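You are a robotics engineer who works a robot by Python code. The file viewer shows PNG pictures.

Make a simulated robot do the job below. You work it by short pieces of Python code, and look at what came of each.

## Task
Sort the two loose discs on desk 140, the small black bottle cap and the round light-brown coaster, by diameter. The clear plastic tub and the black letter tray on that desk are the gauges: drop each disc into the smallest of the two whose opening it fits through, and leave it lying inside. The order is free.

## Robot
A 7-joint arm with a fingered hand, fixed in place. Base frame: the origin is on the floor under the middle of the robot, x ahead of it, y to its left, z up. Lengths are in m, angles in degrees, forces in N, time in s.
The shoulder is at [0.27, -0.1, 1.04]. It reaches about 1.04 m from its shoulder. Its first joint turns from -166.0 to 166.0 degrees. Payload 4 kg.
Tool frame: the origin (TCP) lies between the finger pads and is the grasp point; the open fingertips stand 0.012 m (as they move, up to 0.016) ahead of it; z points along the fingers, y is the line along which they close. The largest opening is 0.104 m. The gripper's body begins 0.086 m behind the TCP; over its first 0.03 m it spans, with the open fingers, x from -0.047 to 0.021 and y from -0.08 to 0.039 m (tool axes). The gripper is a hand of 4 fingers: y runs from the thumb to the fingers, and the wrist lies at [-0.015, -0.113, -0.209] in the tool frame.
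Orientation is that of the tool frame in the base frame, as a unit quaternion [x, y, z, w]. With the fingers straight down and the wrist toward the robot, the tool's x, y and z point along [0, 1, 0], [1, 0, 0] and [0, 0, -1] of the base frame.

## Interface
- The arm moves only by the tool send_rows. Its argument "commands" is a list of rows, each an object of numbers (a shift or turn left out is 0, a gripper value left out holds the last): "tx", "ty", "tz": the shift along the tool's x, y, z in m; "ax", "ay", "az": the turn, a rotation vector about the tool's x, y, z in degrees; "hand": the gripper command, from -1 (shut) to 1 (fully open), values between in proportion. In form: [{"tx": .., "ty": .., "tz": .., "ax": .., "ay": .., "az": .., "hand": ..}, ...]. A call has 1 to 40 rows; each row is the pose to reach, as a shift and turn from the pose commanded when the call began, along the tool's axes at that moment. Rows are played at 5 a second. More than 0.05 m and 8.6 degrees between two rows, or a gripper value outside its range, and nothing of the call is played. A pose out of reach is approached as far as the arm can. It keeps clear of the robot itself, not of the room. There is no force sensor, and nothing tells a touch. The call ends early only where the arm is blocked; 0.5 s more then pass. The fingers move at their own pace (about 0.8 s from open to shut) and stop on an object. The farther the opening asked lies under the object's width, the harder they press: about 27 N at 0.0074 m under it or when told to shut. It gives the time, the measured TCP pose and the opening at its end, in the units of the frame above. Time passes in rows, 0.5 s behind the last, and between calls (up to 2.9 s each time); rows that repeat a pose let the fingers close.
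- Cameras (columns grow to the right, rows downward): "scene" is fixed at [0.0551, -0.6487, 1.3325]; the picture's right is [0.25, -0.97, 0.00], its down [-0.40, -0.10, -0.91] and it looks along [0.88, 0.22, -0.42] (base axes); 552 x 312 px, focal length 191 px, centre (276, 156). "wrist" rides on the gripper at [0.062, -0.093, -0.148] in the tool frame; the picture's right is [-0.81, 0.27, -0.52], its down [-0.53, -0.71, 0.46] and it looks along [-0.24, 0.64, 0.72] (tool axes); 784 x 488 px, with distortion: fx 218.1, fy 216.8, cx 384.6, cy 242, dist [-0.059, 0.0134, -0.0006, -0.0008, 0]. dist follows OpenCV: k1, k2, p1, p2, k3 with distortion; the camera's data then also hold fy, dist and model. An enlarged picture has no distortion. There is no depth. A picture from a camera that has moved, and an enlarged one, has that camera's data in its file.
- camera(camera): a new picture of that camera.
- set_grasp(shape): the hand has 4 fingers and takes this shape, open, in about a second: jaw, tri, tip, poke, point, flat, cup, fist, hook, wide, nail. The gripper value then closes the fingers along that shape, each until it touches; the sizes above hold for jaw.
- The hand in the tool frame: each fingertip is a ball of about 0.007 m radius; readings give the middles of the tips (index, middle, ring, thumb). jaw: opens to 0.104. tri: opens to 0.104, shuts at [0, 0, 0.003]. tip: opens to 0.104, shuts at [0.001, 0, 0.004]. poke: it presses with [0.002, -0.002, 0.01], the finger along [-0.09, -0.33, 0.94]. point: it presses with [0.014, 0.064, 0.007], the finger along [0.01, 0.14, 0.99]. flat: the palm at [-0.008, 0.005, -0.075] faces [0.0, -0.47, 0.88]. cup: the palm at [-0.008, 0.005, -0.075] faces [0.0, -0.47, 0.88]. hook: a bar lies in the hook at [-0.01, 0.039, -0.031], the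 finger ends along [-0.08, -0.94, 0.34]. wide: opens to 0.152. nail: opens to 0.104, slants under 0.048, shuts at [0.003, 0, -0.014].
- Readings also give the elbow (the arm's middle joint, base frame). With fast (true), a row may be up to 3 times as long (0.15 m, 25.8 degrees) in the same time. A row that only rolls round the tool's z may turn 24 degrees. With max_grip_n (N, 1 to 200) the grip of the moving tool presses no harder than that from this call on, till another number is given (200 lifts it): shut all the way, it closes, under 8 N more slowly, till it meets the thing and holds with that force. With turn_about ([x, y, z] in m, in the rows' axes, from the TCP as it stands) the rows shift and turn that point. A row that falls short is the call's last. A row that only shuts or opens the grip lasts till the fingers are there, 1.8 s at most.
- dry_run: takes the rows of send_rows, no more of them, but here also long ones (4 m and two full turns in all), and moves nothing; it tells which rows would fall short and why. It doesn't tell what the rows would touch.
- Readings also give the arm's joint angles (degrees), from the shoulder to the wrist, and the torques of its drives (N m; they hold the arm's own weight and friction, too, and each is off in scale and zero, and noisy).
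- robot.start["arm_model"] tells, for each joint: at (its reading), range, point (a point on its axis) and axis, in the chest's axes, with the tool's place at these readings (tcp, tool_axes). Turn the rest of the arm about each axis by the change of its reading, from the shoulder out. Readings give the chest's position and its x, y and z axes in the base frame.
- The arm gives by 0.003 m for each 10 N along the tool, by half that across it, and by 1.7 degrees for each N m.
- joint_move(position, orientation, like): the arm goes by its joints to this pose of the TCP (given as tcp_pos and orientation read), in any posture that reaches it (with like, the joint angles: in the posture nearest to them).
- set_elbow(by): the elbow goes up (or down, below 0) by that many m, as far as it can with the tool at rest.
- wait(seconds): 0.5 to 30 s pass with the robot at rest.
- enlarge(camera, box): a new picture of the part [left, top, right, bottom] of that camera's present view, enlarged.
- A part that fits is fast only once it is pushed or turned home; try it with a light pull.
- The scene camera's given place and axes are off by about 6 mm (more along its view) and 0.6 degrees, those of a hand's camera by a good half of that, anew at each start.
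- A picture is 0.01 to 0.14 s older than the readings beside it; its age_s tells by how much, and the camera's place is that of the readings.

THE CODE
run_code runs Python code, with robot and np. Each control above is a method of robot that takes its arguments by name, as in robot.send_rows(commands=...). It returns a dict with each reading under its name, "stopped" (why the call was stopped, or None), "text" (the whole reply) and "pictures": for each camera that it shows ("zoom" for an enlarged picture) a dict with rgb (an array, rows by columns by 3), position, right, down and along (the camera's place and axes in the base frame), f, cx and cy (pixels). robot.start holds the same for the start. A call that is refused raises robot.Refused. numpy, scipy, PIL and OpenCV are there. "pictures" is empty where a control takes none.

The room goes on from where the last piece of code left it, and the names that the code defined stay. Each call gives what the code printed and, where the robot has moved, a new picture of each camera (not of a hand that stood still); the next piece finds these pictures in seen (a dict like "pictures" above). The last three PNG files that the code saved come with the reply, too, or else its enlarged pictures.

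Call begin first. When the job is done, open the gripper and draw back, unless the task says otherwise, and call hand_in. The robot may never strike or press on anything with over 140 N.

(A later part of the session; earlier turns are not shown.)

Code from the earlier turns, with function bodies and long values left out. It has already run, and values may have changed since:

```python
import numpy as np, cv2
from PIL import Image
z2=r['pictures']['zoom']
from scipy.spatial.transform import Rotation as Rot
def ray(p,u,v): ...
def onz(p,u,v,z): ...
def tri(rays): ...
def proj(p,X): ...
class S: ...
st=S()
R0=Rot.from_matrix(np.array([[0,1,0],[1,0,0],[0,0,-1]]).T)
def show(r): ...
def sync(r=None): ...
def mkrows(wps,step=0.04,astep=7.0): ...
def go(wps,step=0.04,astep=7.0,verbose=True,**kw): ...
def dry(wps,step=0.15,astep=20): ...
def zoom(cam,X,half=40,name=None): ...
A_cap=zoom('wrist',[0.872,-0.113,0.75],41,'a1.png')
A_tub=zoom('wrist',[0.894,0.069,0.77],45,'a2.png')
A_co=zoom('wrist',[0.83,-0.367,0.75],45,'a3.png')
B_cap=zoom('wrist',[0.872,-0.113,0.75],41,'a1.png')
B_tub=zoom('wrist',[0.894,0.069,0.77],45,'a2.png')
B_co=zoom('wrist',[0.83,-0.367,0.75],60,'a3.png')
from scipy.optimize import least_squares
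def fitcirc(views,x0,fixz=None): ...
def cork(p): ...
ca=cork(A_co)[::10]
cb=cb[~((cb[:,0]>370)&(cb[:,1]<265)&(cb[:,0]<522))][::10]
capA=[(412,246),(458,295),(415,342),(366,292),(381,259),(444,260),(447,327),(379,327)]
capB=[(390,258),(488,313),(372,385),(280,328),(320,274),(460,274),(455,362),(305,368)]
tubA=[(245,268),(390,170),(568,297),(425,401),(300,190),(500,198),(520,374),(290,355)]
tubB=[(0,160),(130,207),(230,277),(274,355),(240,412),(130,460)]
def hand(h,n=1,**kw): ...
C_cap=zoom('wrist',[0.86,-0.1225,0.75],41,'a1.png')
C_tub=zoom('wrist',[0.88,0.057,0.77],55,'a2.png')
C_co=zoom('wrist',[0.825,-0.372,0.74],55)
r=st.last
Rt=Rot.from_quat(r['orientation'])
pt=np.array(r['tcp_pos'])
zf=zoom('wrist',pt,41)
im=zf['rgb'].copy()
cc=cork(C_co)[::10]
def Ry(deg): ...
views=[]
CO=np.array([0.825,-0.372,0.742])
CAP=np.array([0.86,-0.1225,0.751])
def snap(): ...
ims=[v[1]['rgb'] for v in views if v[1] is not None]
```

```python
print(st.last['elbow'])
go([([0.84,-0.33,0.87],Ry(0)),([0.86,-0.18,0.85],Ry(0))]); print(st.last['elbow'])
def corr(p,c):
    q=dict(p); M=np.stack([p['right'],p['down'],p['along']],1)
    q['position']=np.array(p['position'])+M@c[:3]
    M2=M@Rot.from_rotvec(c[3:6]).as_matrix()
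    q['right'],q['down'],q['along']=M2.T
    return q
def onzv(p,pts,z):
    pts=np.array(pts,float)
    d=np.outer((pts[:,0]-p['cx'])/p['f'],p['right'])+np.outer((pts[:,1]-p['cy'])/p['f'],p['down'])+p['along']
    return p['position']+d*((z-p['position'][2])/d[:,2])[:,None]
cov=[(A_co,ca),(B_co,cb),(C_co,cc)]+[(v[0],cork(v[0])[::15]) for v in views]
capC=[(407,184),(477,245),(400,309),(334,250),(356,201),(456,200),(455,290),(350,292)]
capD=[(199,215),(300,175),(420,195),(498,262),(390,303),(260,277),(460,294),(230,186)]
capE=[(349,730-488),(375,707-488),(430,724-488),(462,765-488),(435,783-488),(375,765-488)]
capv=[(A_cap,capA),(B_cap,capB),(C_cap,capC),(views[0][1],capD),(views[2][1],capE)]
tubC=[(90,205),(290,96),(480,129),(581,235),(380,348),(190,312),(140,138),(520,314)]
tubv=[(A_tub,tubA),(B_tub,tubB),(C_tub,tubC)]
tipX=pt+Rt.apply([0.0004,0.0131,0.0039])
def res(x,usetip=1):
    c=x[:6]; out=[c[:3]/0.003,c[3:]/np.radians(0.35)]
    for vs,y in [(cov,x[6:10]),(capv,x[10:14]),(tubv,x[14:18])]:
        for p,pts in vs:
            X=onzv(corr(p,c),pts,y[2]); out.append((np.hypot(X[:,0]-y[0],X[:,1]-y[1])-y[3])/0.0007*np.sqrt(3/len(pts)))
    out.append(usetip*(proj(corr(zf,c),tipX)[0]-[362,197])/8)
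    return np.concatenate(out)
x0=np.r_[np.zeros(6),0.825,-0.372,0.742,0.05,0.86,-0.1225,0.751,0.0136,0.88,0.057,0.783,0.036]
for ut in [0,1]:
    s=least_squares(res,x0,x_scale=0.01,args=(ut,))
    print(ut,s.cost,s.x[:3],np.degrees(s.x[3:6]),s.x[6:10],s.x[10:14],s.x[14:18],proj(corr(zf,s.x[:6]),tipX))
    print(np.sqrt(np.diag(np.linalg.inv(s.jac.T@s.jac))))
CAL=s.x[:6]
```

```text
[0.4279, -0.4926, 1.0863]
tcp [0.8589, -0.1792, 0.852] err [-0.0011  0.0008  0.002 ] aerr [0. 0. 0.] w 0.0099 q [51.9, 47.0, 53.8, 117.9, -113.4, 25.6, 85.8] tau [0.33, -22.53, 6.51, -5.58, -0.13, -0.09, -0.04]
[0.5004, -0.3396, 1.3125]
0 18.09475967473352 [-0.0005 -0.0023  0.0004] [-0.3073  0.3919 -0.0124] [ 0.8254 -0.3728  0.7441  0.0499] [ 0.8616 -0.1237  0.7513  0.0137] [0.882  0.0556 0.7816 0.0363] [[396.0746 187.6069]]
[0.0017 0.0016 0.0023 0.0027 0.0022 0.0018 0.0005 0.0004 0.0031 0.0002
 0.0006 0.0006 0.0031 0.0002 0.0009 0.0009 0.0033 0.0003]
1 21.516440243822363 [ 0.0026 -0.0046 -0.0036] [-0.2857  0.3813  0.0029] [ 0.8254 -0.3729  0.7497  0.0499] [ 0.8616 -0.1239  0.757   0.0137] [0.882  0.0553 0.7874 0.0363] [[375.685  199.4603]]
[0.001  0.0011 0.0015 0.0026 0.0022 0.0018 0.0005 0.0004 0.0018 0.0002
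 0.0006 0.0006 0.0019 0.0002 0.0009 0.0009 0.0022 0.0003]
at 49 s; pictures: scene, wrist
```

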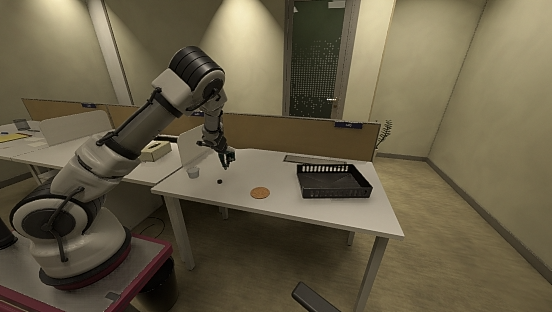

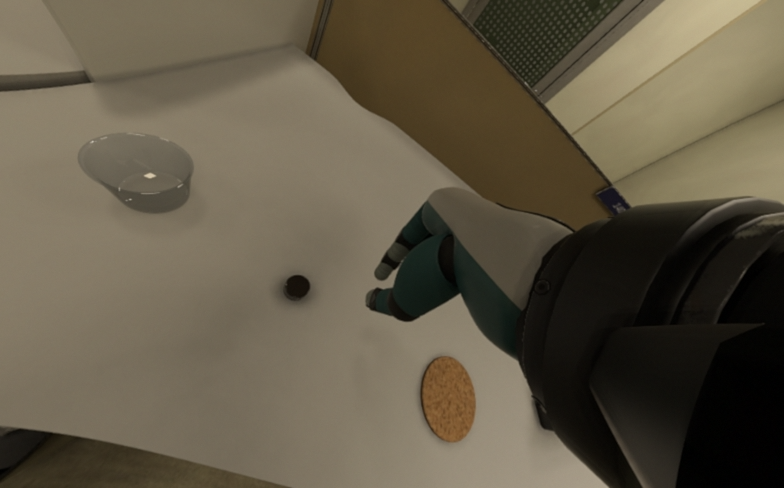

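```python
r=robot.set_elbow(by=0.08); print(r['elbow'],r['joint angles'])
r=robot.set_grasp(shape='tri')
r=hand(0.05,3); print(r['width'],r['fingertips'])
def settle(target,R=None,it=2,tol=0.0008):
    # closed-loop trim of the commanded pose
    for i in range(it):
        e=np.array(target)-np.array(st.last['tcp_pos'])
        if np.linalg.norm(e)<tol: break
        go([(st.p+e,R),(st.p+e,R)],verbose=False)
    print('at',st.last['tcp_pos'],'cmd',st.p)
go([([0.8616,-0.1238,0.80],R0),([0.8616,-0.1238,0.775],R0),([0.8616,-0.1238,0.775],R0)],step=0.025)
settle([0.8616,-0.1238,0.777])
def tipsview(name,half=55,extra=[]):
    r=st.last; z=zoom('wrist',r['tcp_pos'],half); r=st.last
    Rt=Rot.from_quat(r['orientation']); pt=np.array(r['tcp_pos']); q=corr(z,CAL)
    im=z['rgb'].copy()
    for t in r['fingertips']:
        X=pt+Rt.apply(t); u,v=proj(q,X)[0]; rad=0.007*q['f']/np.dot(X-q['position'],q['along'])
        cv2.circle(im,(int(u),int(v)),int(rad),(255,0,0),1)
    for (cx,cy,cz,rr) in extra:
        a=np.linspace(0,2*np.pi,60); P=proj(q,np.stack([cx+rr*np.cos(a),cy+rr*np.sin(a),cz+0*a],1))
        for u,v in P: cv2.circle(im,(int(u),int(v)),1,(0,255,0),-1)
    Image.fromarray(im).save(name); return z
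zt=tipsview('a1.png',extra=[(0.8616,-0.1239,0.757,0.0137)])
zs=zoom('scene',CAP+[0,0,0.02],26,'a2.png')
```

```text
[0.5165, -0.2191, 1.3648] [29.3, 35.1, 22.5, 117.9, -152.6, 8.3, 136.9]
0.054 [[0.0089, 0.0336, 0.0037], [-0.0088, 0.0347, 0.0044], [-0.0252, -0.0064, -0.0565], [-0.0006, -0.0346, 0.0027]]
tcp [0.8601, -0.1225, 0.7788] err [-0.0015  0.0013  0.0038] aerr [ 0.081 -0.081  0.   ] w 0.0545 q [28.3, 46.0, 29.6, 118.6, -144.9, 22.3, 128.9] tau [-0.23, -23.95, 4.91, -4.93, -0.22, 0.56, 0.05]
at [0.8616, -0.1257, 0.7781] cmd [ 0.8628 -0.125   0.7748]
at 56 s; pictures: scene, wrist, a1.png, a2.png
```

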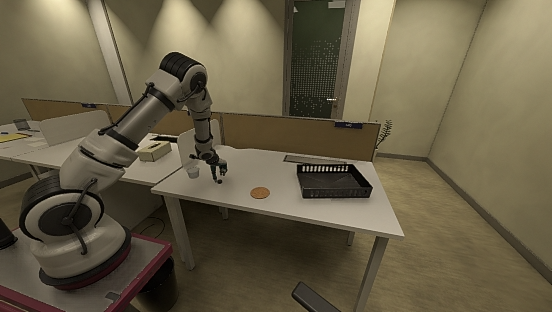

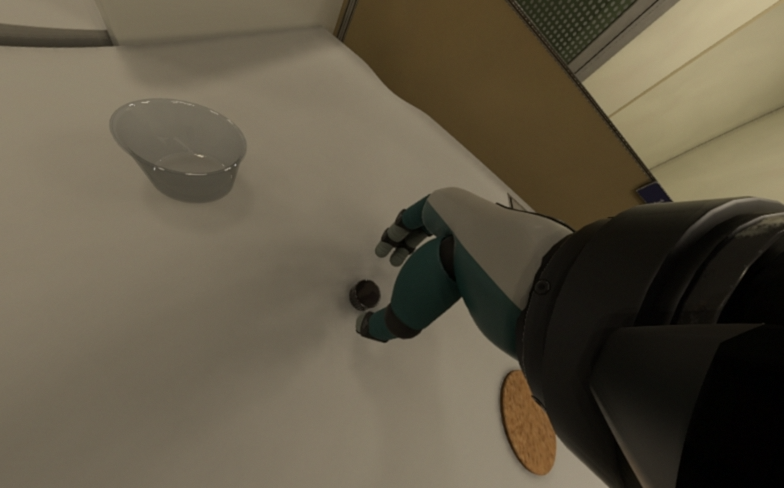

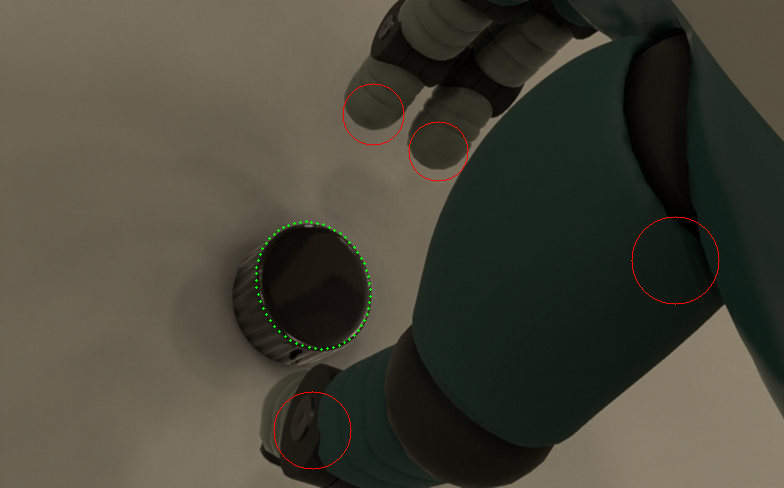

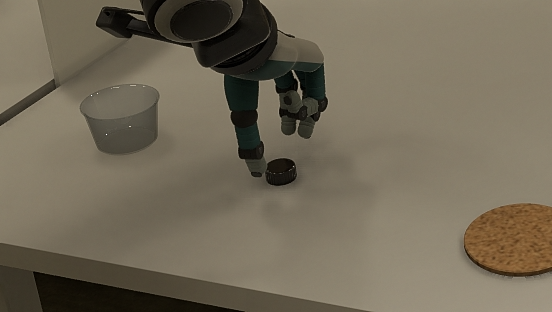

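```python
def stepdown(dz,n=2):
    p=st.p+np.array([0,0,-dz]); r=go([(p,None)]*n,verbose=False)
    print('cmd %.4f'%st.p[2],'tcp',r['tcp_pos'],'d %.4f'%(r['tcp_pos'][2]-st.p[2]),r['orientation'],'tau',r['joint torques'],'tipz',[t[2] for t in r['fingertips']],'w',r['width'])
    return r
go([(st.p+[0,0.0012,0],None)],verbose=False)
for dz in [0.008,0.005,0.003,0.003,0.002]:
    stepdown(dz)
zt=tipsview('a1.png',extra=[(0.8616,-0.1239,0.757,0.0137)])
zs=zoom('scene',CAP+[0,0,0.02],26,'a2.png')
```

```text
cmd 0.7668 tcp [0.8623, -0.1231, 0.7704] d 0.0036 [0.707, 0.707, 0.001, 0.0] tau [0.06, -24.29, 4.95, -4.33, -0.26, 0.48, 0.04] tipz [0.0037, 0.0038, -0.0565, 0.0027] w 0.0545
cmd 0.7618 tcp [0.8624, -0.125, 0.7652] d 0.0034 [0.707, 0.707, 0.001, 0.0] tau [-0.19, -25.13, 4.88, -4.48, -0.26, 0.54, 0.05] tipz [0.0037, 0.0038, -0.0565, 0.0027] w 0.0545
cmd 0.7588 tcp [0.8631, -0.124, 0.7614] d 0.0026 [0.707, 0.707, 0.001, 0.0] tau [0.2, -25.2, 5.16, -4.51, -0.28, 0.54, 0.02] tipz [0.0037, 0.0038, -0.0565, 0.0027] w 0.0545
cmd 0.7558 tcp [0.8623, -0.1246, 0.7578] d 0.0020 [0.707, 0.707, 0.001, 0.0] tau [-0.02, -24.97, 5.5, -4.75, -0.26, 0.5, 0.05] tipz [0.0037, 0.0038, -0.0565, 0.0027] w 0.0545
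cmd 0.7538 tcp [0.8613, -0.1239, 0.7565] d 0.0027 [0.707, 0.707, 0.001, 0.0] tau [-0.57, -25.04, 4.85, -4.18, -0.24, 0.58, 0.1] tipz [0.0037, 0.0038, -0.0565, 0.0027] w 0.0545
at 59 s; pictures: scene, wrist, a1.png, a2.png
```

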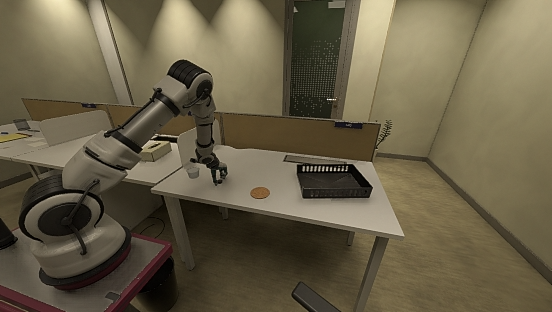

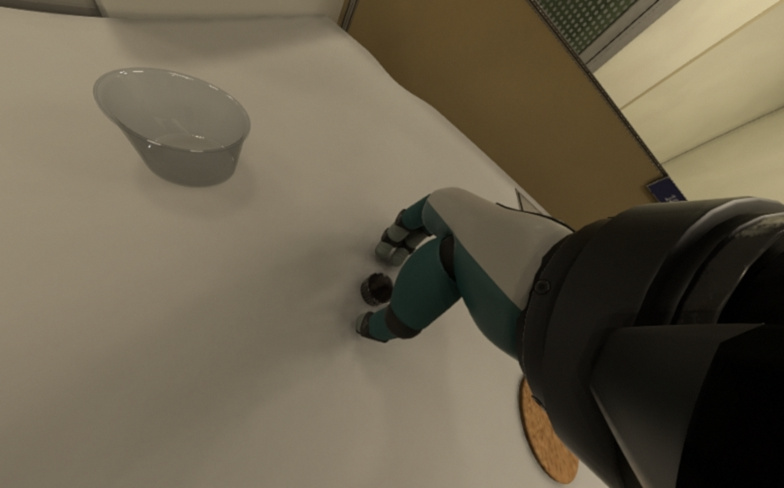

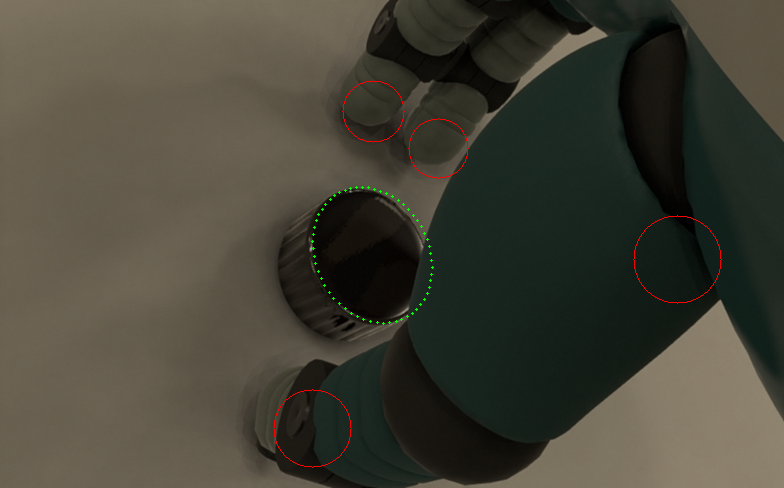

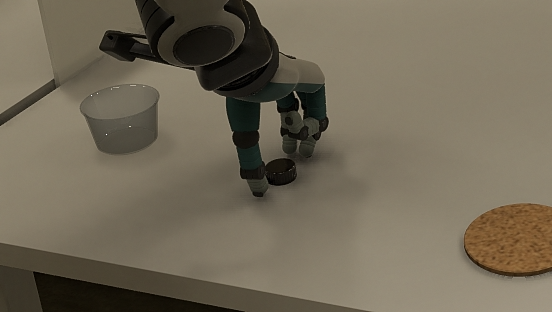

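```python
for i in range(6):
    r=stepdown(0.0015)
    if r['joint torques'][1]>-23.3: print('touch'); break
zt=tipsview('a1.png',extra=[(0.8616,-0.1239,0.757,0.0137)])
zs=zoom('scene',CAP+[0,0,0.02],26,'a2.png')
```

```text
cmd 0.7523 tcp [0.8618, -0.1233, 0.7545] d 0.0022 [0.707, 0.707, 0.001, 0.0] tau [-0.15, -24.85, 5.15, -4.37, -0.29, 0.6, 0.03] tipz [0.0037, 0.0038, -0.0565, 0.0027] w 0.0545
cmd 0.7508 tcp [0.8611, -0.1229, 0.7535] d 0.0027 [0.707, 0.707, 0.001, 0.0] tau [0.32, -23.49, 4.39, -3.56, -0.16, 0.38, 0.02] tipz [0.004, 0.0038, -0.0565, 0.0027] w 0.0543
cmd 0.7493 tcp [0.8613, -0.1227, 0.7548] d 0.0055 [0.707, 0.707, 0.001, 0.0] tau [-0.42, -22.25, 4.4, -3.68, -0.13, 0.25, 0.0] tipz [0.0046, 0.0037, -0.0565, 0.0031] w 0.0547
touch
at 60 s; pictures: scene, wrist, a1.png, a2.png
```

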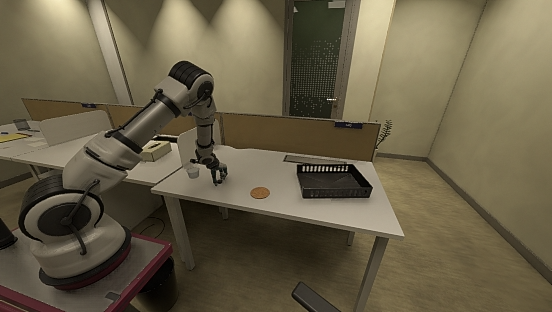

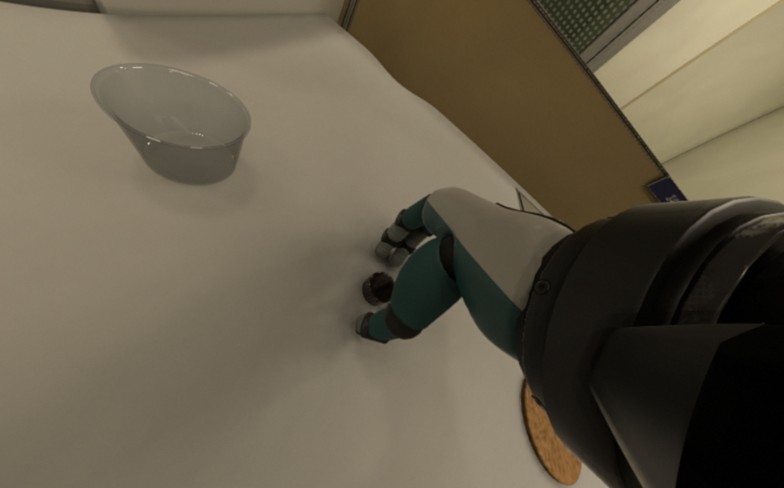

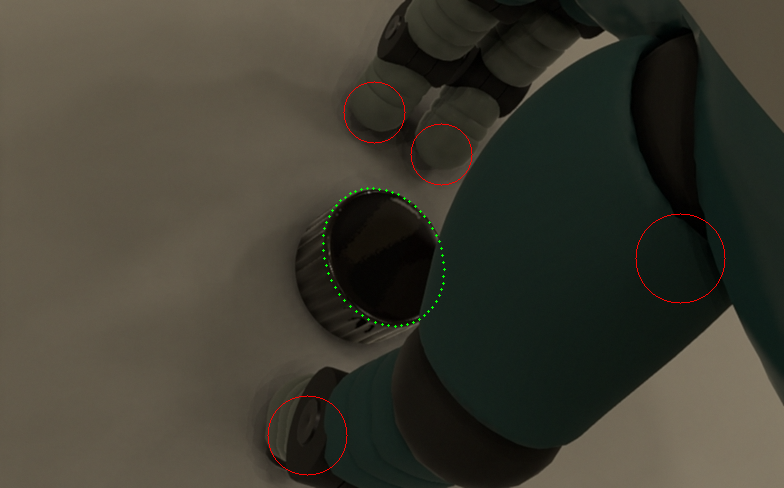

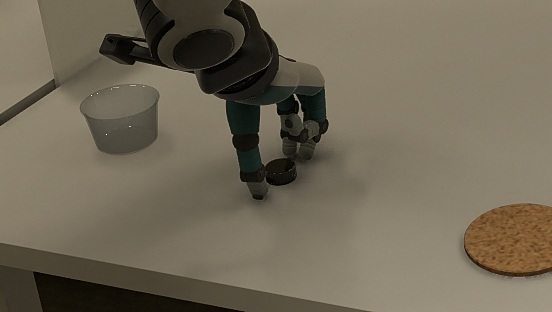

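```python
stepdown(-0.0037)
r=hand(-0.25,2,max_grip_n=8); print(r['width'],r['fingertips'])
r=hand(-1,3,max_grip_n=8); print(r['width'],r['fingertips'],r['joint torques'])
zt=tipsview('a1.png',extra=[(0.8616,-0.1239,0.757,0.0137)])
zs=zoom('scene',CAP+[0,0,0.02],26,'a2.png')
```

```text
cmd 0.7530 tcp [0.8635, -0.1229, 0.7561] d 0.0031 [0.707, 0.707, 0.001, 0.0] tau [-0.87, -25.5, 4.68, -4.34, -0.12, 0.39, -0.03] tipz [0.0046, 0.0037, -0.0565, 0.0027] w 0.054
0.0388 [[0.0098, 0.0271, 0.0038], [-0.0092, 0.0278, 0.0042], [-0.0252, -0.0064, -0.0565], [0.0004, -0.0278, 0.0036]]
0.0206 [[0.0092, 0.0137, 0.0043], [-0.0089, 0.0172, 0.004], [-0.0249, -0.007, -0.0593], [0.0002, -0.0216, 0.0028]] [-0.24, -25.58, 4.44, -4.14, -0.16, 0.42, 0.0]
at 64 s; pictures: scene, wrist, a1.png, a2.png
```

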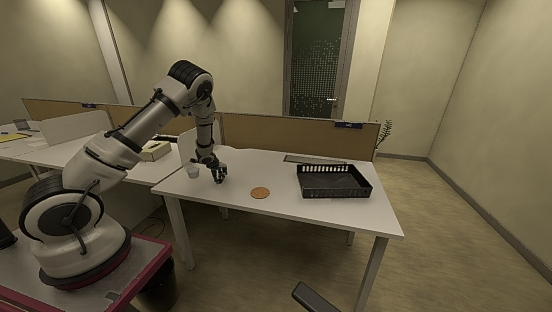

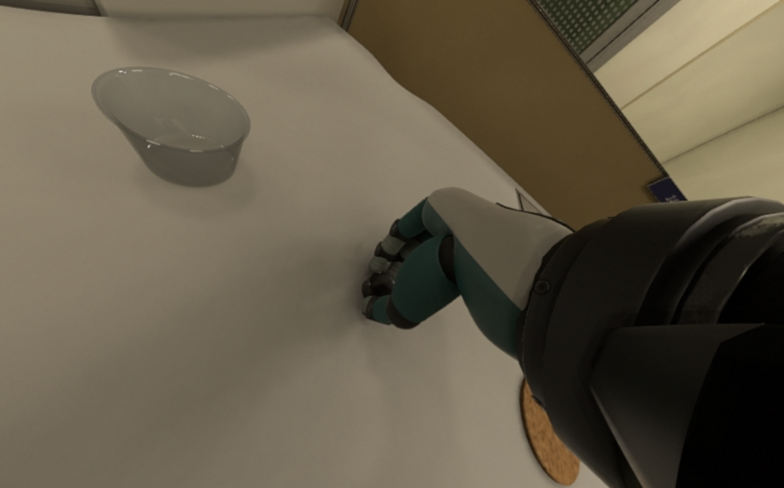

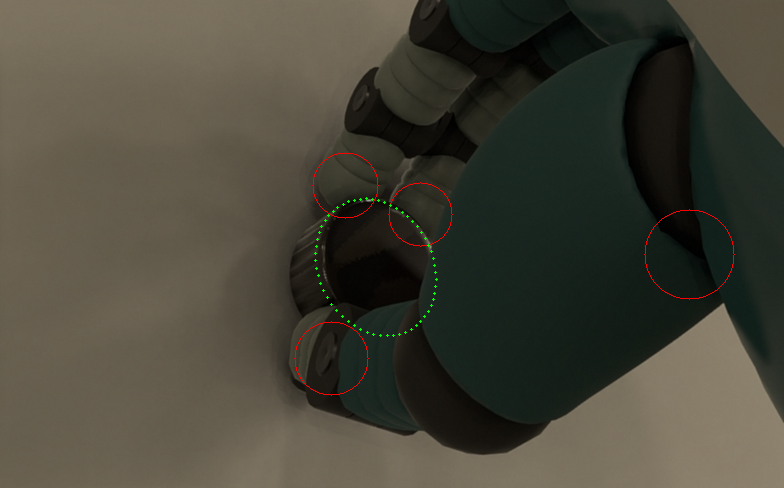

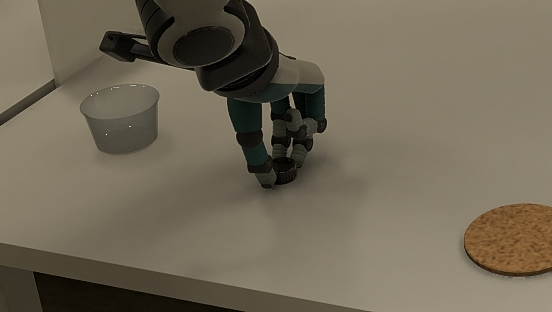

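```python
r=go([(st.p+[0,0,0.024],None)],step=0.008); print(r['width'],r['fingertips'])
r=go([(st.p+[0,0,0.05],None)],step=0.015); print(r['width'],r['fingertips'])
zt=tipsview('a1.png')
zs=zoom('scene',np.array(r['tcp_pos'])+[0,0,-0.02],26,'a2.png')
```

```text
tcp [0.8613, -0.1242, 0.7803] err [-0.0015 -0.0004  0.0033] aerr [ 0.081 -0.081  0.   ] w 0.021 q [29.1, 46.3, 30.6, 118.4, -143.8, 22.4, 127.3] tau [-0.95, -24.32, 4.09, -4.79, -0.15, 0.39, -0.03]
0.021 [[0.0092, 0.0137, 0.0043], [-0.009, 0.0159, 0.004], [-0.0252, -0.0052, -0.0653], [0.0002, -0.0216, 0.0028]]
tcp [0.8597, -0.1238, 0.8291] err [-0.0031 -0.      0.0021] aerr [ 0.081 -0.081  0.   ] w 0.021 q [26.6, 38.6, 27.5, 119.2, -138.4, 16.1, 125.8] tau [-0.01, -23.33, 3.8, -5.76, -0.13, 0.38, -0.02]
0.021 [[0.0092, 0.0137, 0.0043], [-0.009, 0.0159, 0.004], [-0.0252, -0.0052, -0.0653], [0.0002, -0.0216, 0.0028]]
at 66 s; pictures: scene, wrist, a1.png, a2.png
```

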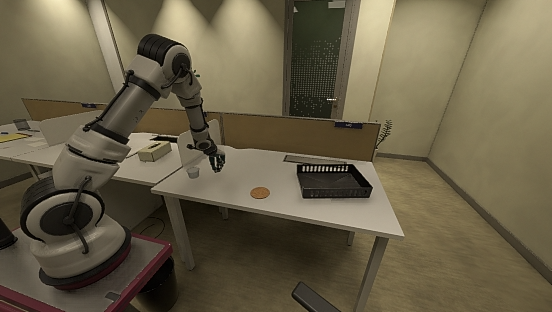

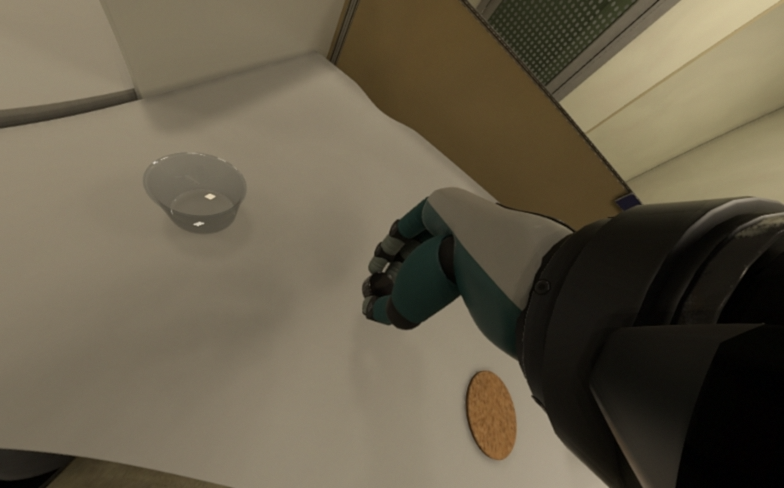

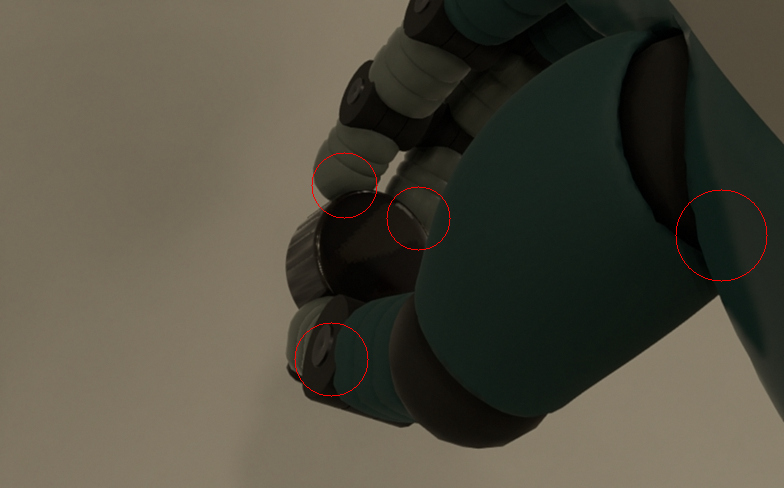

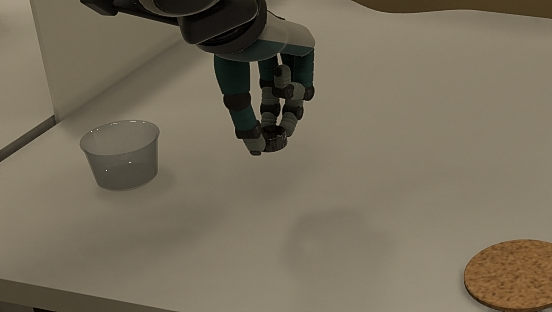

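```python
w=seen['wrist']
print('divider foot',onz(corr(w,CAL),140,98,0.744))
TUB=np.array([0.882,0.0553,0.7874])
dry([([0.884,0.0553,0.827],R0),([0.884,0.0553,0.78],R0)])
r=go([([0.885,0.0553,0.827],R0),([0.885,0.0553,0.812],R0),([0.885,0.0553,0.812],R0)],step=0.02); print(r['width'],r['elbow'])
zt=tipsview('a1.png',half=70,extra=[(0.882,0.0553,0.7874,0.0363)])
zs=zoom('scene',TUB+[0,0,0.02],26,'a2.png')
```

```text
divider foot [0.9606 0.195  0.744 ]
every row is in reach
fingertips at the last pose, as now bent (base frame): [[0.897, 0.064, 0.778], [0.899, 0.046, 0.778], [0.878, 0.03, 0.847], [0.862, 0.055, 0.779]]
tcp [0.8853, 0.0552, 0.8155] err [ 0.0003 -0.0001  0.0035] aerr [ 0.081 -0.081  0.   ] w 0.0206 q [0.0, 42.1, 20.2, 111.3, -115.2, 22.1, 121.0] tau [-0.04, -25.29, 3.24, -6.18, -0.25, 0.42, 0.03]
0.0206 [0.5818, -0.0857, 1.3295]
at 70 s; pictures: scene, wrist, a1.png, a2.png
```

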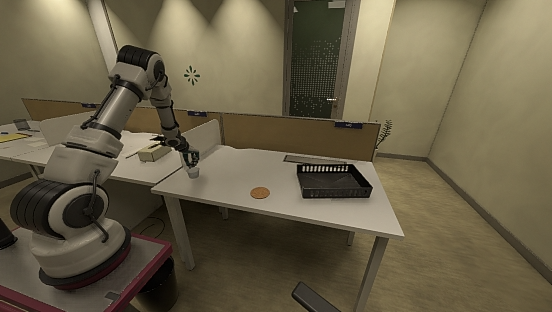

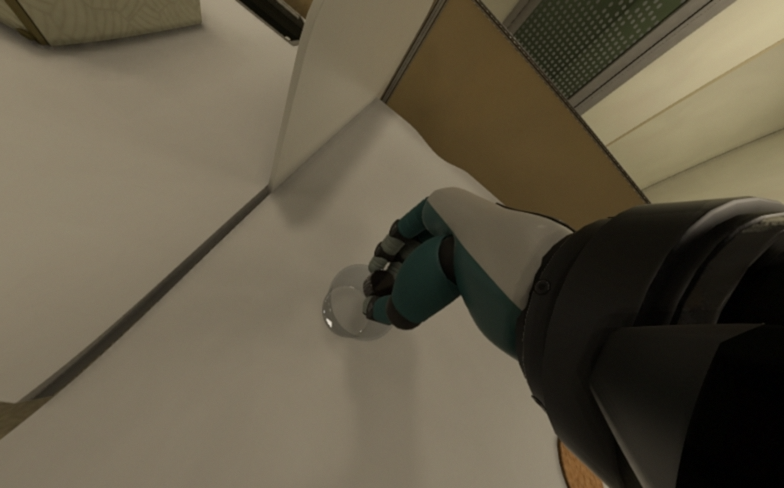

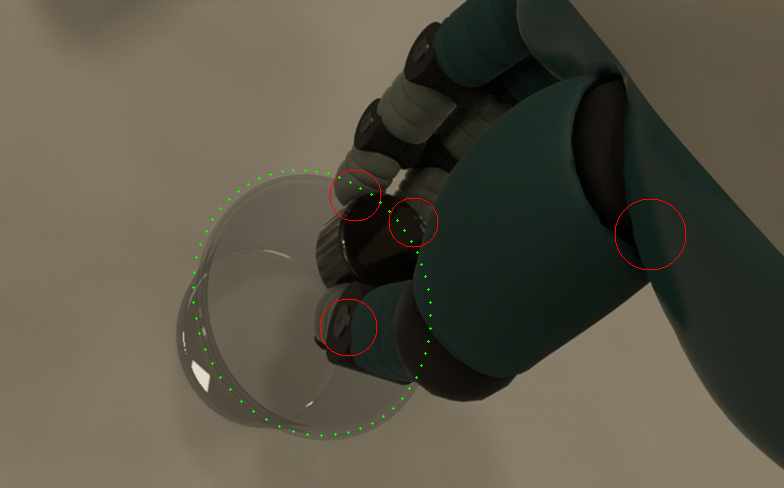

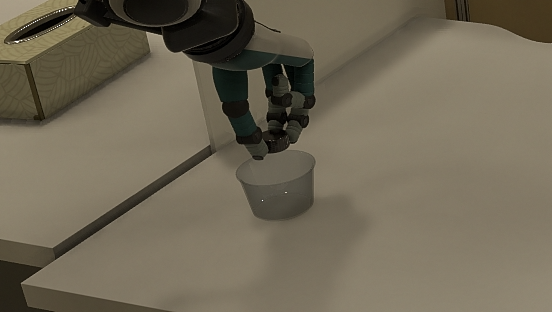

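```python
r=go([([0.884,0.0550,0.788],R0),([0.884,0.0550,0.788],R0)],step=0.008); print(r['width'])
zs=zoom('scene',TUB+[0,0,0.0],26,'a1.png')
r=hand(-0.38,4); print(r['width'],r['fingertips'])
zs=zoom('scene',TUB+[0,0,0.0],26,'a2.png')
zt=tipsview('a3.png',half=70,extra=[(0.882,0.0553,0.7874,0.0363)])
```

```text
tcp [0.8804, 0.0538, 0.7905] err [-0.0036 -0.0012  0.0025] aerr [ 0.081 -0.081  0.   ] w 0.0206 q [1.0, 44.9, 21.5, 111.8, -121.3, 24.4, 126.1] tau [0.27, -26.21, 3.26, -5.8, -0.22, 0.51, 0.04]
0.0206
0.031 [[0.0096, 0.0212, 0.0038], [-0.0089, 0.023, 0.0024], [-0.0252, -0.0052, -0.0653], [-0.0003, -0.0232, 0.0028]]
at 73 s; pictures: scene, wrist, a1.png, a2.png, a3.png
```

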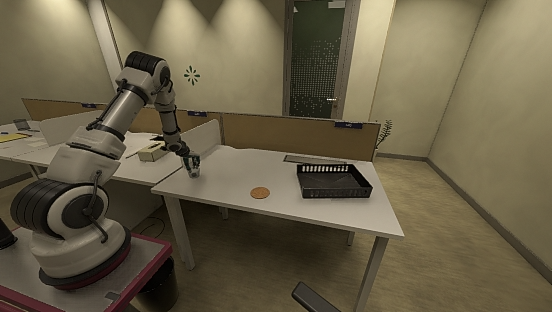

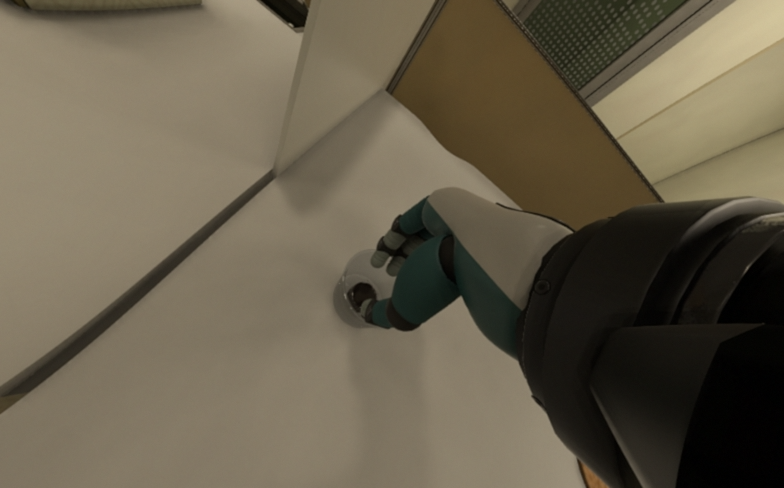

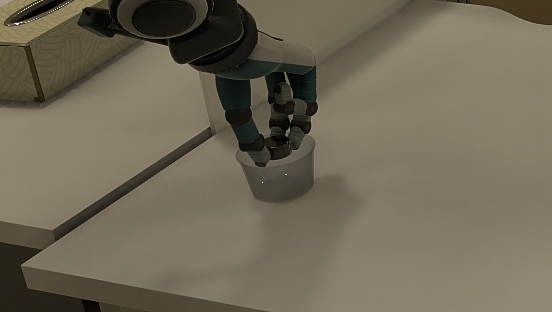

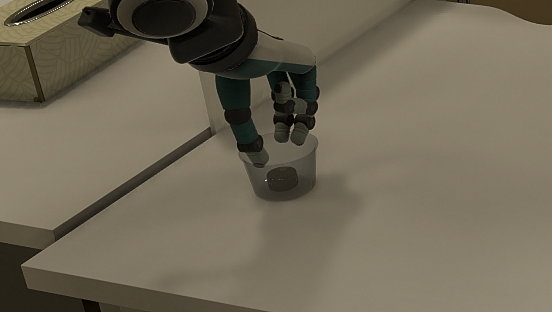

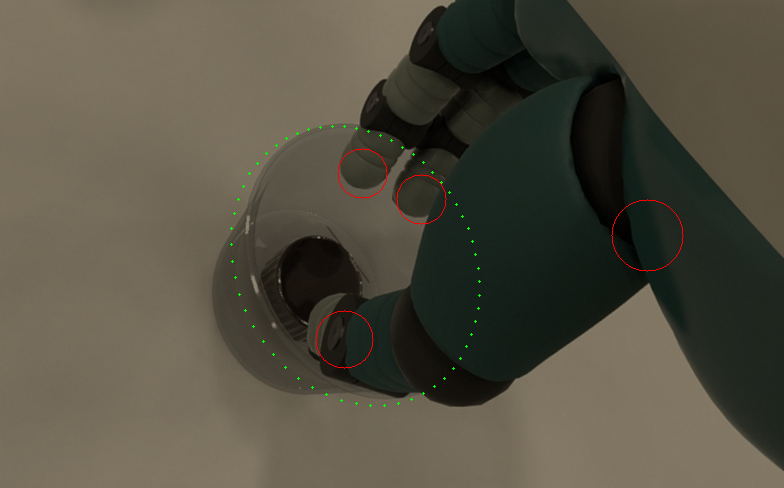

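```python
r=go([(st.p+[0,0,0.03],None)],step=0.008)
r=go([(st.p+[0,0,0.04],None),([0.85,-0.05,0.87],R0),([0.85,-0.05,0.87],R0)],step=0.03)
zs=zoom('scene',TUB+[0,0,0.0],26,'a2.png')
z=zoom('wrist',TUB,45,'a1.png')
```

```text
tcp [0.8825, 0.0554, 0.8222] err [-0.0015  0.0004  0.0042] aerr [ 0.081 -0.081  0.   ] w 0.0344 q [-0.5, 41.0, 19.6, 111.8, -114.3, 21.4, 120.5] tau [-0.1, -24.67, 2.52, -6.48, -0.26, 0.43, 0.03]
tcp [0.8479, -0.0511, 0.8721] err [-0.0021 -0.0011  0.0021] aerr [ 0.081 -0.081  0.   ] w 0.0344 q [14.1, 31.2, 22.4, 120.9, -123.1, 14.6, 121.3] tau [-0.4, -22.35, 2.82, -6.51, 0.0, 0.3, -0.06]
at 76 s; pictures: scene, wrist, a2.png, a1.png
```

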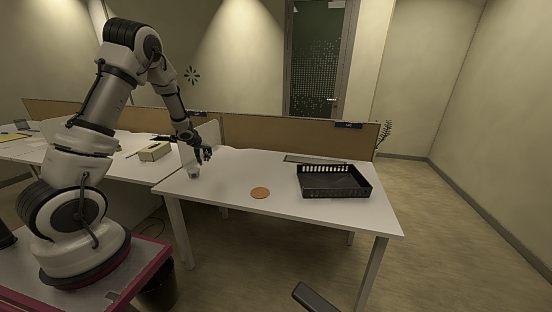

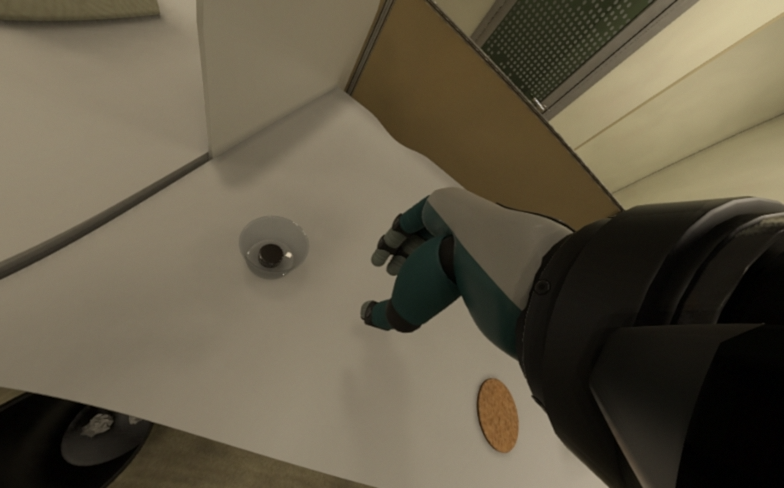

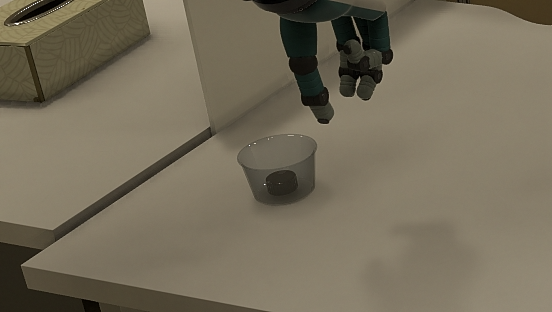

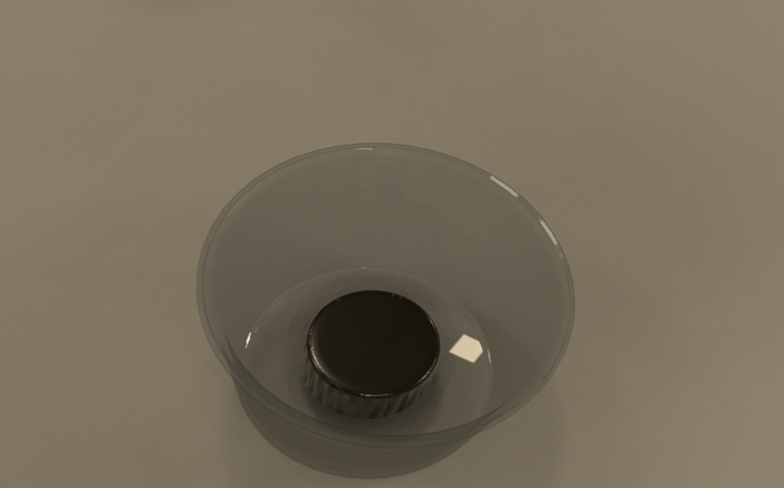

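```python
r=go([([0.83,-0.20,0.85],R0,1.0),([0.83,-0.22,0.785],R0,1.0),([0.83,-0.22,0.785],R0,1.0)],step=0.03)
r=hand(1,3); print(r['width'],r['fingertips'])
CO=np.array([0.8254,-0.3729,0.7497])
zc=zoom('wrist',CO,41,'a1.png')
zs=zoom('scene',CO+[0,0.07,0.02],26,'a2.png')
zt=tipsview('a3.png',half=90)
```

```text
tcp [0.8291, -0.2206, 0.7867] err [-0.0009 -0.0006  0.0017] aerr [ 0.081 -0.081  0.   ] w 0.0987 q [47.8, 47.4, 38.7, 121.0, -146.3, 20.0, 116.4] tau [-0.07, -23.98, 5.9, -4.42, -0.22, 0.41, 0.1]
0.0987 [[0.0096, 0.0596, 0.0031], [-0.0094, 0.0588, 0.0035], [-0.0256, -0.0063, -0.0546], [-0.0002, -0.0595, 0.0014]]
at 79 s; pictures: scene, wrist, a1.png, a2.png, a3.png
```

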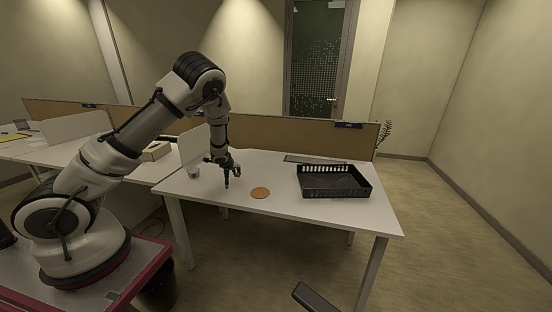

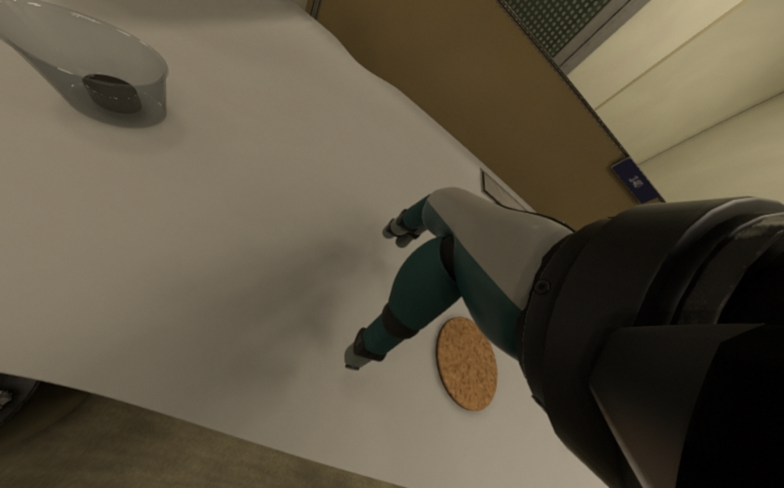

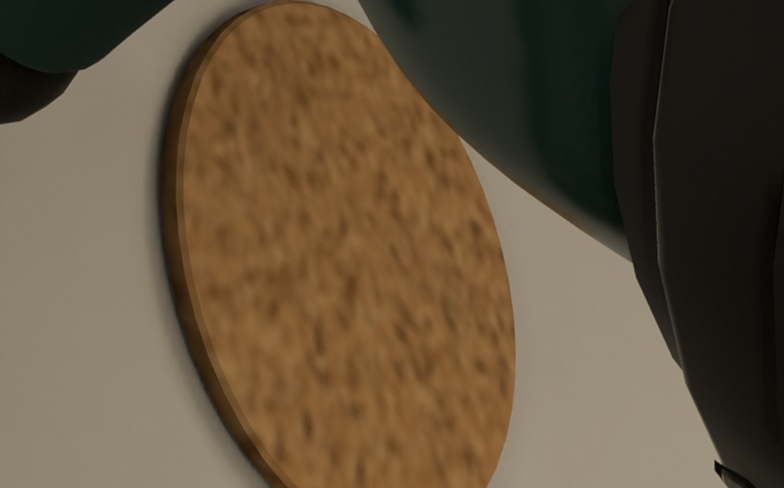

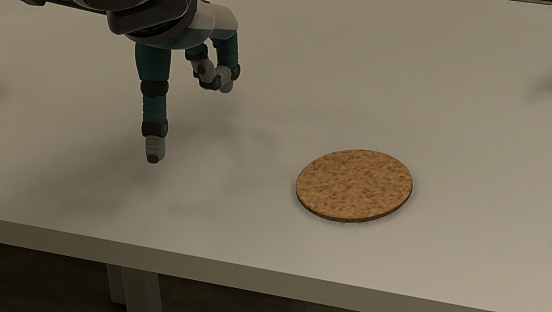

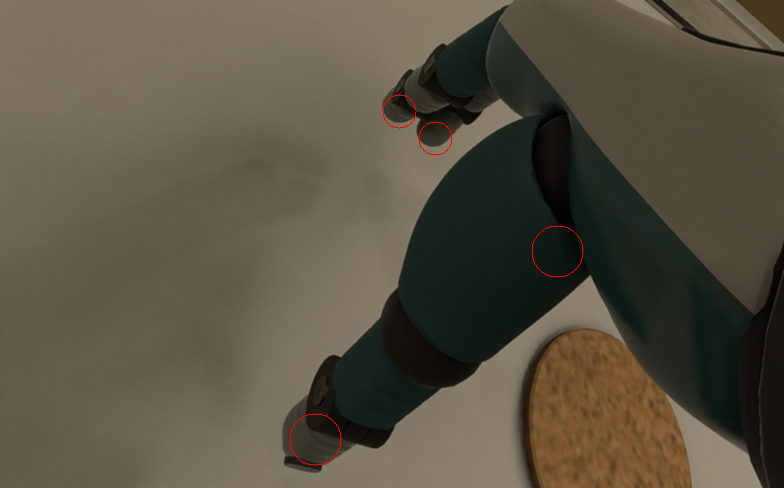

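```python
q=corr(zc,CAL)
for u in [163,177,184]:
    for z in [0.744,0.746,0.748,0.750]:
        X=onz(q,u,200,z); print(u,z,round(np.hypot(*(X[:2]-CO[:2])),4),end=' | ')
    print()
print('tray',[onz(z2,u,v,0.744+.06) for u,v in [(159,243),(379,242),(316,169),(140,169)]])
for yaw in [0,-20,-35]:
    print(yaw)
    dry([([0.8254,-0.3729,0.755],Ry(yaw)),([0.8254,-0.3729,0.85],Ry(yaw)),([0.97,-0.66,0.85],Ry(yaw)),([0.97,-0.66,0.765],Ry(yaw))])
```

```text
163 0.744 0.0485 | 163 0.746 0.0504 | 163 0.748 0.0522 | 163 0.75 0.0541 | 
177 0.744 0.0447 | 177 0.746 0.0466 | 177 0.748 0.0485 | 177 0.75 0.0504 | 
184 0.744 0.0428 | 184 0.746 0.0447 | 184 0.748 0.0466 | 184 0.75 0.0486 | 
tray [array([ 0.8448, -0.581 ,  0.804 ]), array([ 0.9323, -0.9141,  0.804 ]), array([ 1.1738, -0.8456,  0.804 ]), array([ 1.0894, -0.5137,  0.804 ])]
0
would fall short: row 6, 7 (row 6: the arm is stretched; short by 0.016 m and 0.0 degrees; no clear posture reaches the last pose from here; it does with the tool turned by [-21.0, -21.0, 0.0] degrees about the base axes)
fingertips at the last pose, as now bent (base frame): [[1.028, -0.651, 0.765], [1.028, -0.669, 0.764], [0.961, -0.685, 0.823], [0.91, -0.66, 0.766]]
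-20
every row is in reach
fingertips at the last pose, as now bent (base frame): [[1.027, -0.672, 0.765], [1.021, -0.689, 0.764], [0.953, -0.681, 0.823], [0.913, -0.64, 0.766]]
-35
every row is in reach
fingertips at the last pose, as now bent (base frame): [[1.022, -0.686, 0.765], [1.012, -0.701, 0.764], [0.948, -0.676, 0.823], [0.92, -0.626, 0.766]]
at 79 s; pictures: scene, wrist
```

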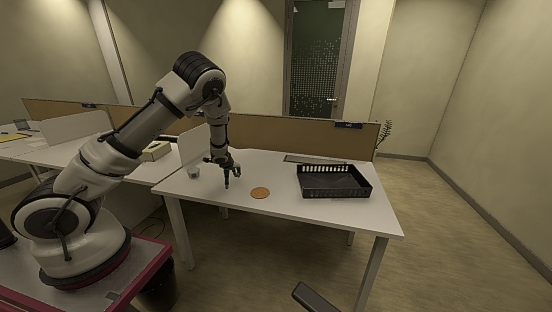

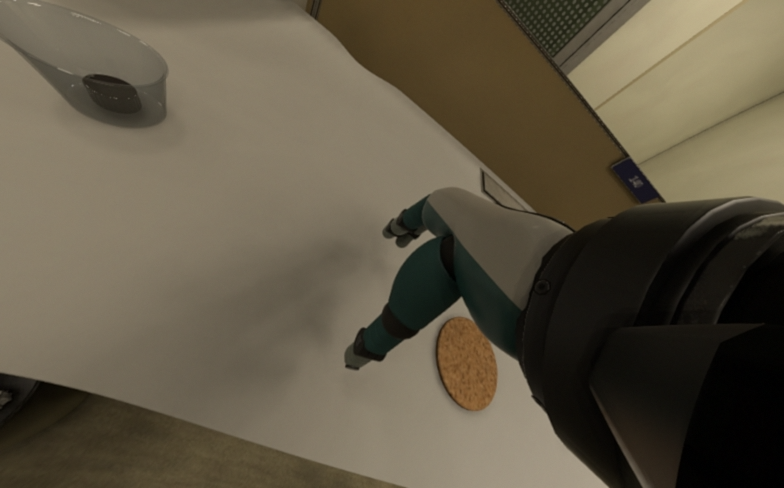

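```python
dry([([0.83,-0.30,0.90],Ry(-15)),([0.86,-0.74,0.92],Ry(-40))])
r=go([([0.83,-0.24,0.88],R0),([0.83,-0.35,0.91],Ry(-15)),([0.86,-0.74,0.92],Ry(-40)),([0.86,-0.74,0.92],Ry(-40))]); print(r['elbow'])
r=robot.wait(seconds=0.5); st.last=r
T1=zoom('wrist',[0.98,-0.64,0.76],130,'a1.png')
T2=zoom('scene',[1.0,-0.70,0.77],30,'a2.png')
```

```text
every row is in reach
fingertips at the last pose, as now bent (base frame): [[0.909, -0.771, 0.92], [0.898, -0.785, 0.919], [0.837, -0.754, 0.978], [0.813, -0.702, 0.92]]
tcp [0.8574, -0.7395, 0.9224] err [-0.0026  0.0005  0.0024] aerr [0.    0.    0.207] w 0.0987 q [39.4, 61.6, -26.6, 49.5, -136.2, -39.4, 148.1] tau [-0.13, -33.6, -3.52, -9.63, 0.32, 0.58, 0.04]
[0.5601, -0.3615, 1.2123]
at 84 s; pictures: scene, wrist, a1.png, a2.png
```

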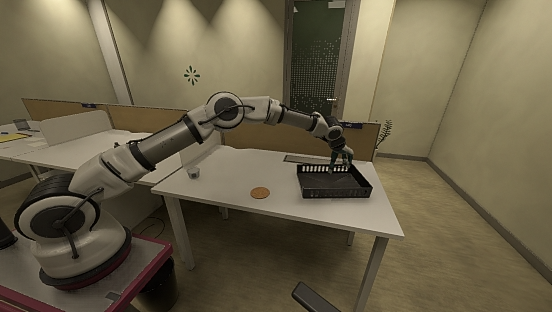

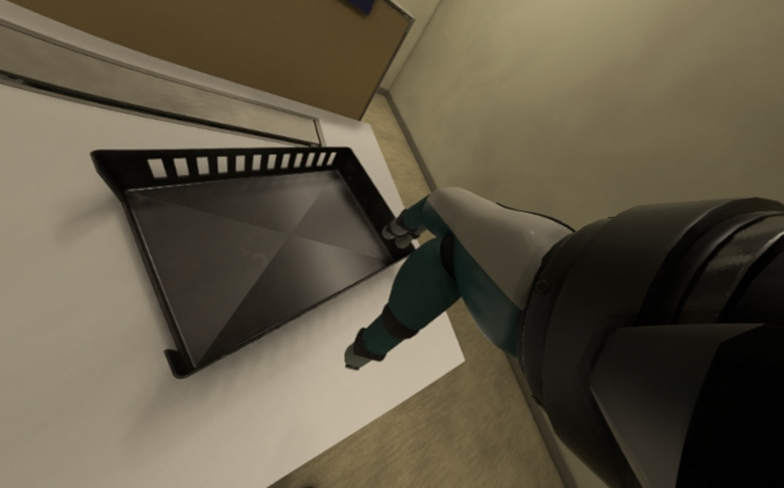

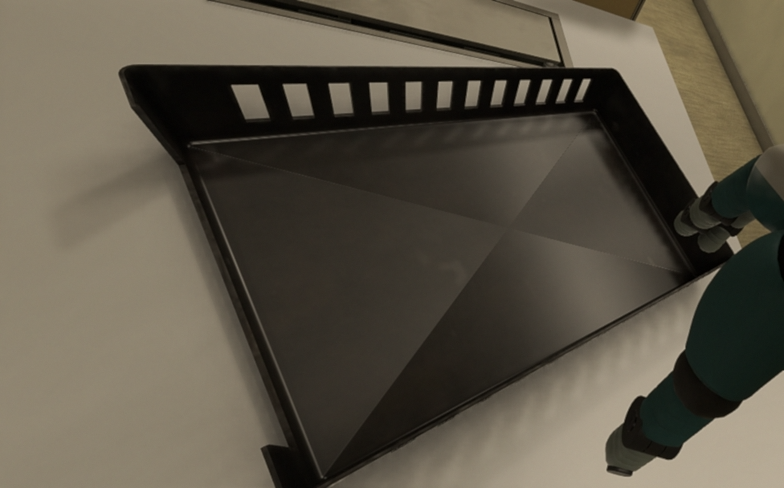

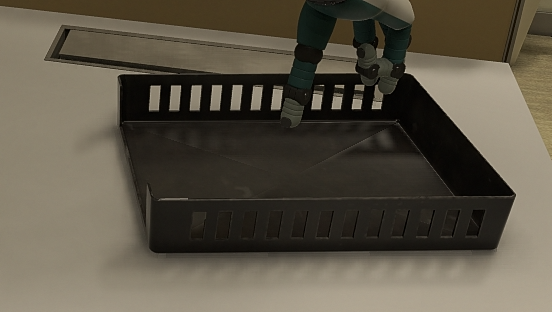

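```python
q=corr(T1,CAL); wq=corr(seen['wrist'],CAL)
print('far-left top',tri([ray(q,124,66),ray(T2,120,75)]))
print('far-right top',tri([ray(q,614,69),ray(T2,410,74)]))
print('near-left top',tri([ray(wq,180,378),ray(T2,153,200)]))
print('floor corners',[onz(q,u,v,0.748) for u,v in [(190,146),(597,111),(695,276),(325,478)]],'centre',onz(q,512,227,0.748))
r=go([([0.83,-0.45,0.90],Ry(-25)),([0.826,-0.373,0.85],Ry(-25)),([0.826,-0.373,0.775],Ry(-25)),([0.826,-0.373,0.775],Ry(-25))],step=0.035); print(r['elbow'])
settle([0.8254,-0.3729,0.778],it=1)
print(st.last['fingertips'])
zt=tipsview('a1.png',half=90,extra=[(0.8254,-0.3729,0.749,0.05)])
zs=zoom('scene',CO+[0,0.0,0.02],26,'a2.png')
```

```text
far-left top (array([ 1.0767, -0.521 ,  0.808 ]), [np.float64(0.002398743636910781), np.float64(0.0023987436369107876)])
far-right top (array([ 1.1642, -0.8445,  0.8098]), [np.float64(0.0018068043981046707), np.float64(0.0018068043981046933)])
near-left top (array([ 0.8346, -0.5895,  0.8078]), [np.float64(0.0033963909024586313), np.float64(0.003396390902458637)])
floor corners [array([ 1.0691, -0.5323,  0.748 ]), array([ 1.1616, -0.8496,  0.748 ]), array([ 0.9331, -0.9116,  0.748 ]), array([ 0.8424, -0.5979,  0.748 ])] centre [ 1.0022 -0.7248  0.748 ]
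tcp [0.8244, -0.3709, 0.7779] err [-0.0016  0.0021  0.0029] aerr [-0.0351 -0.1582 -0.0664] w 0.0987 q [51.8, 48.2, 30.5, 114.0, -137.7, 21.7, 121.9] tau [-0.05, -26.28, 5.25, -4.63, -0.27, 0.51, 0.03]
[0.4954, -0.3538, 1.2983]
at [0.8248, -0.374, 0.7775] cmd [ 0.827  -0.375   0.7751]
[[0.0096, 0.0596, 0.0031], [-0.0094, 0.0588, 0.0035], [-0.0256, -0.0063, -0.0546], [-0.0002, -0.0595, 0.0014]]
at 89 s; pictures: scene, wrist, a1.png, a2.png
```

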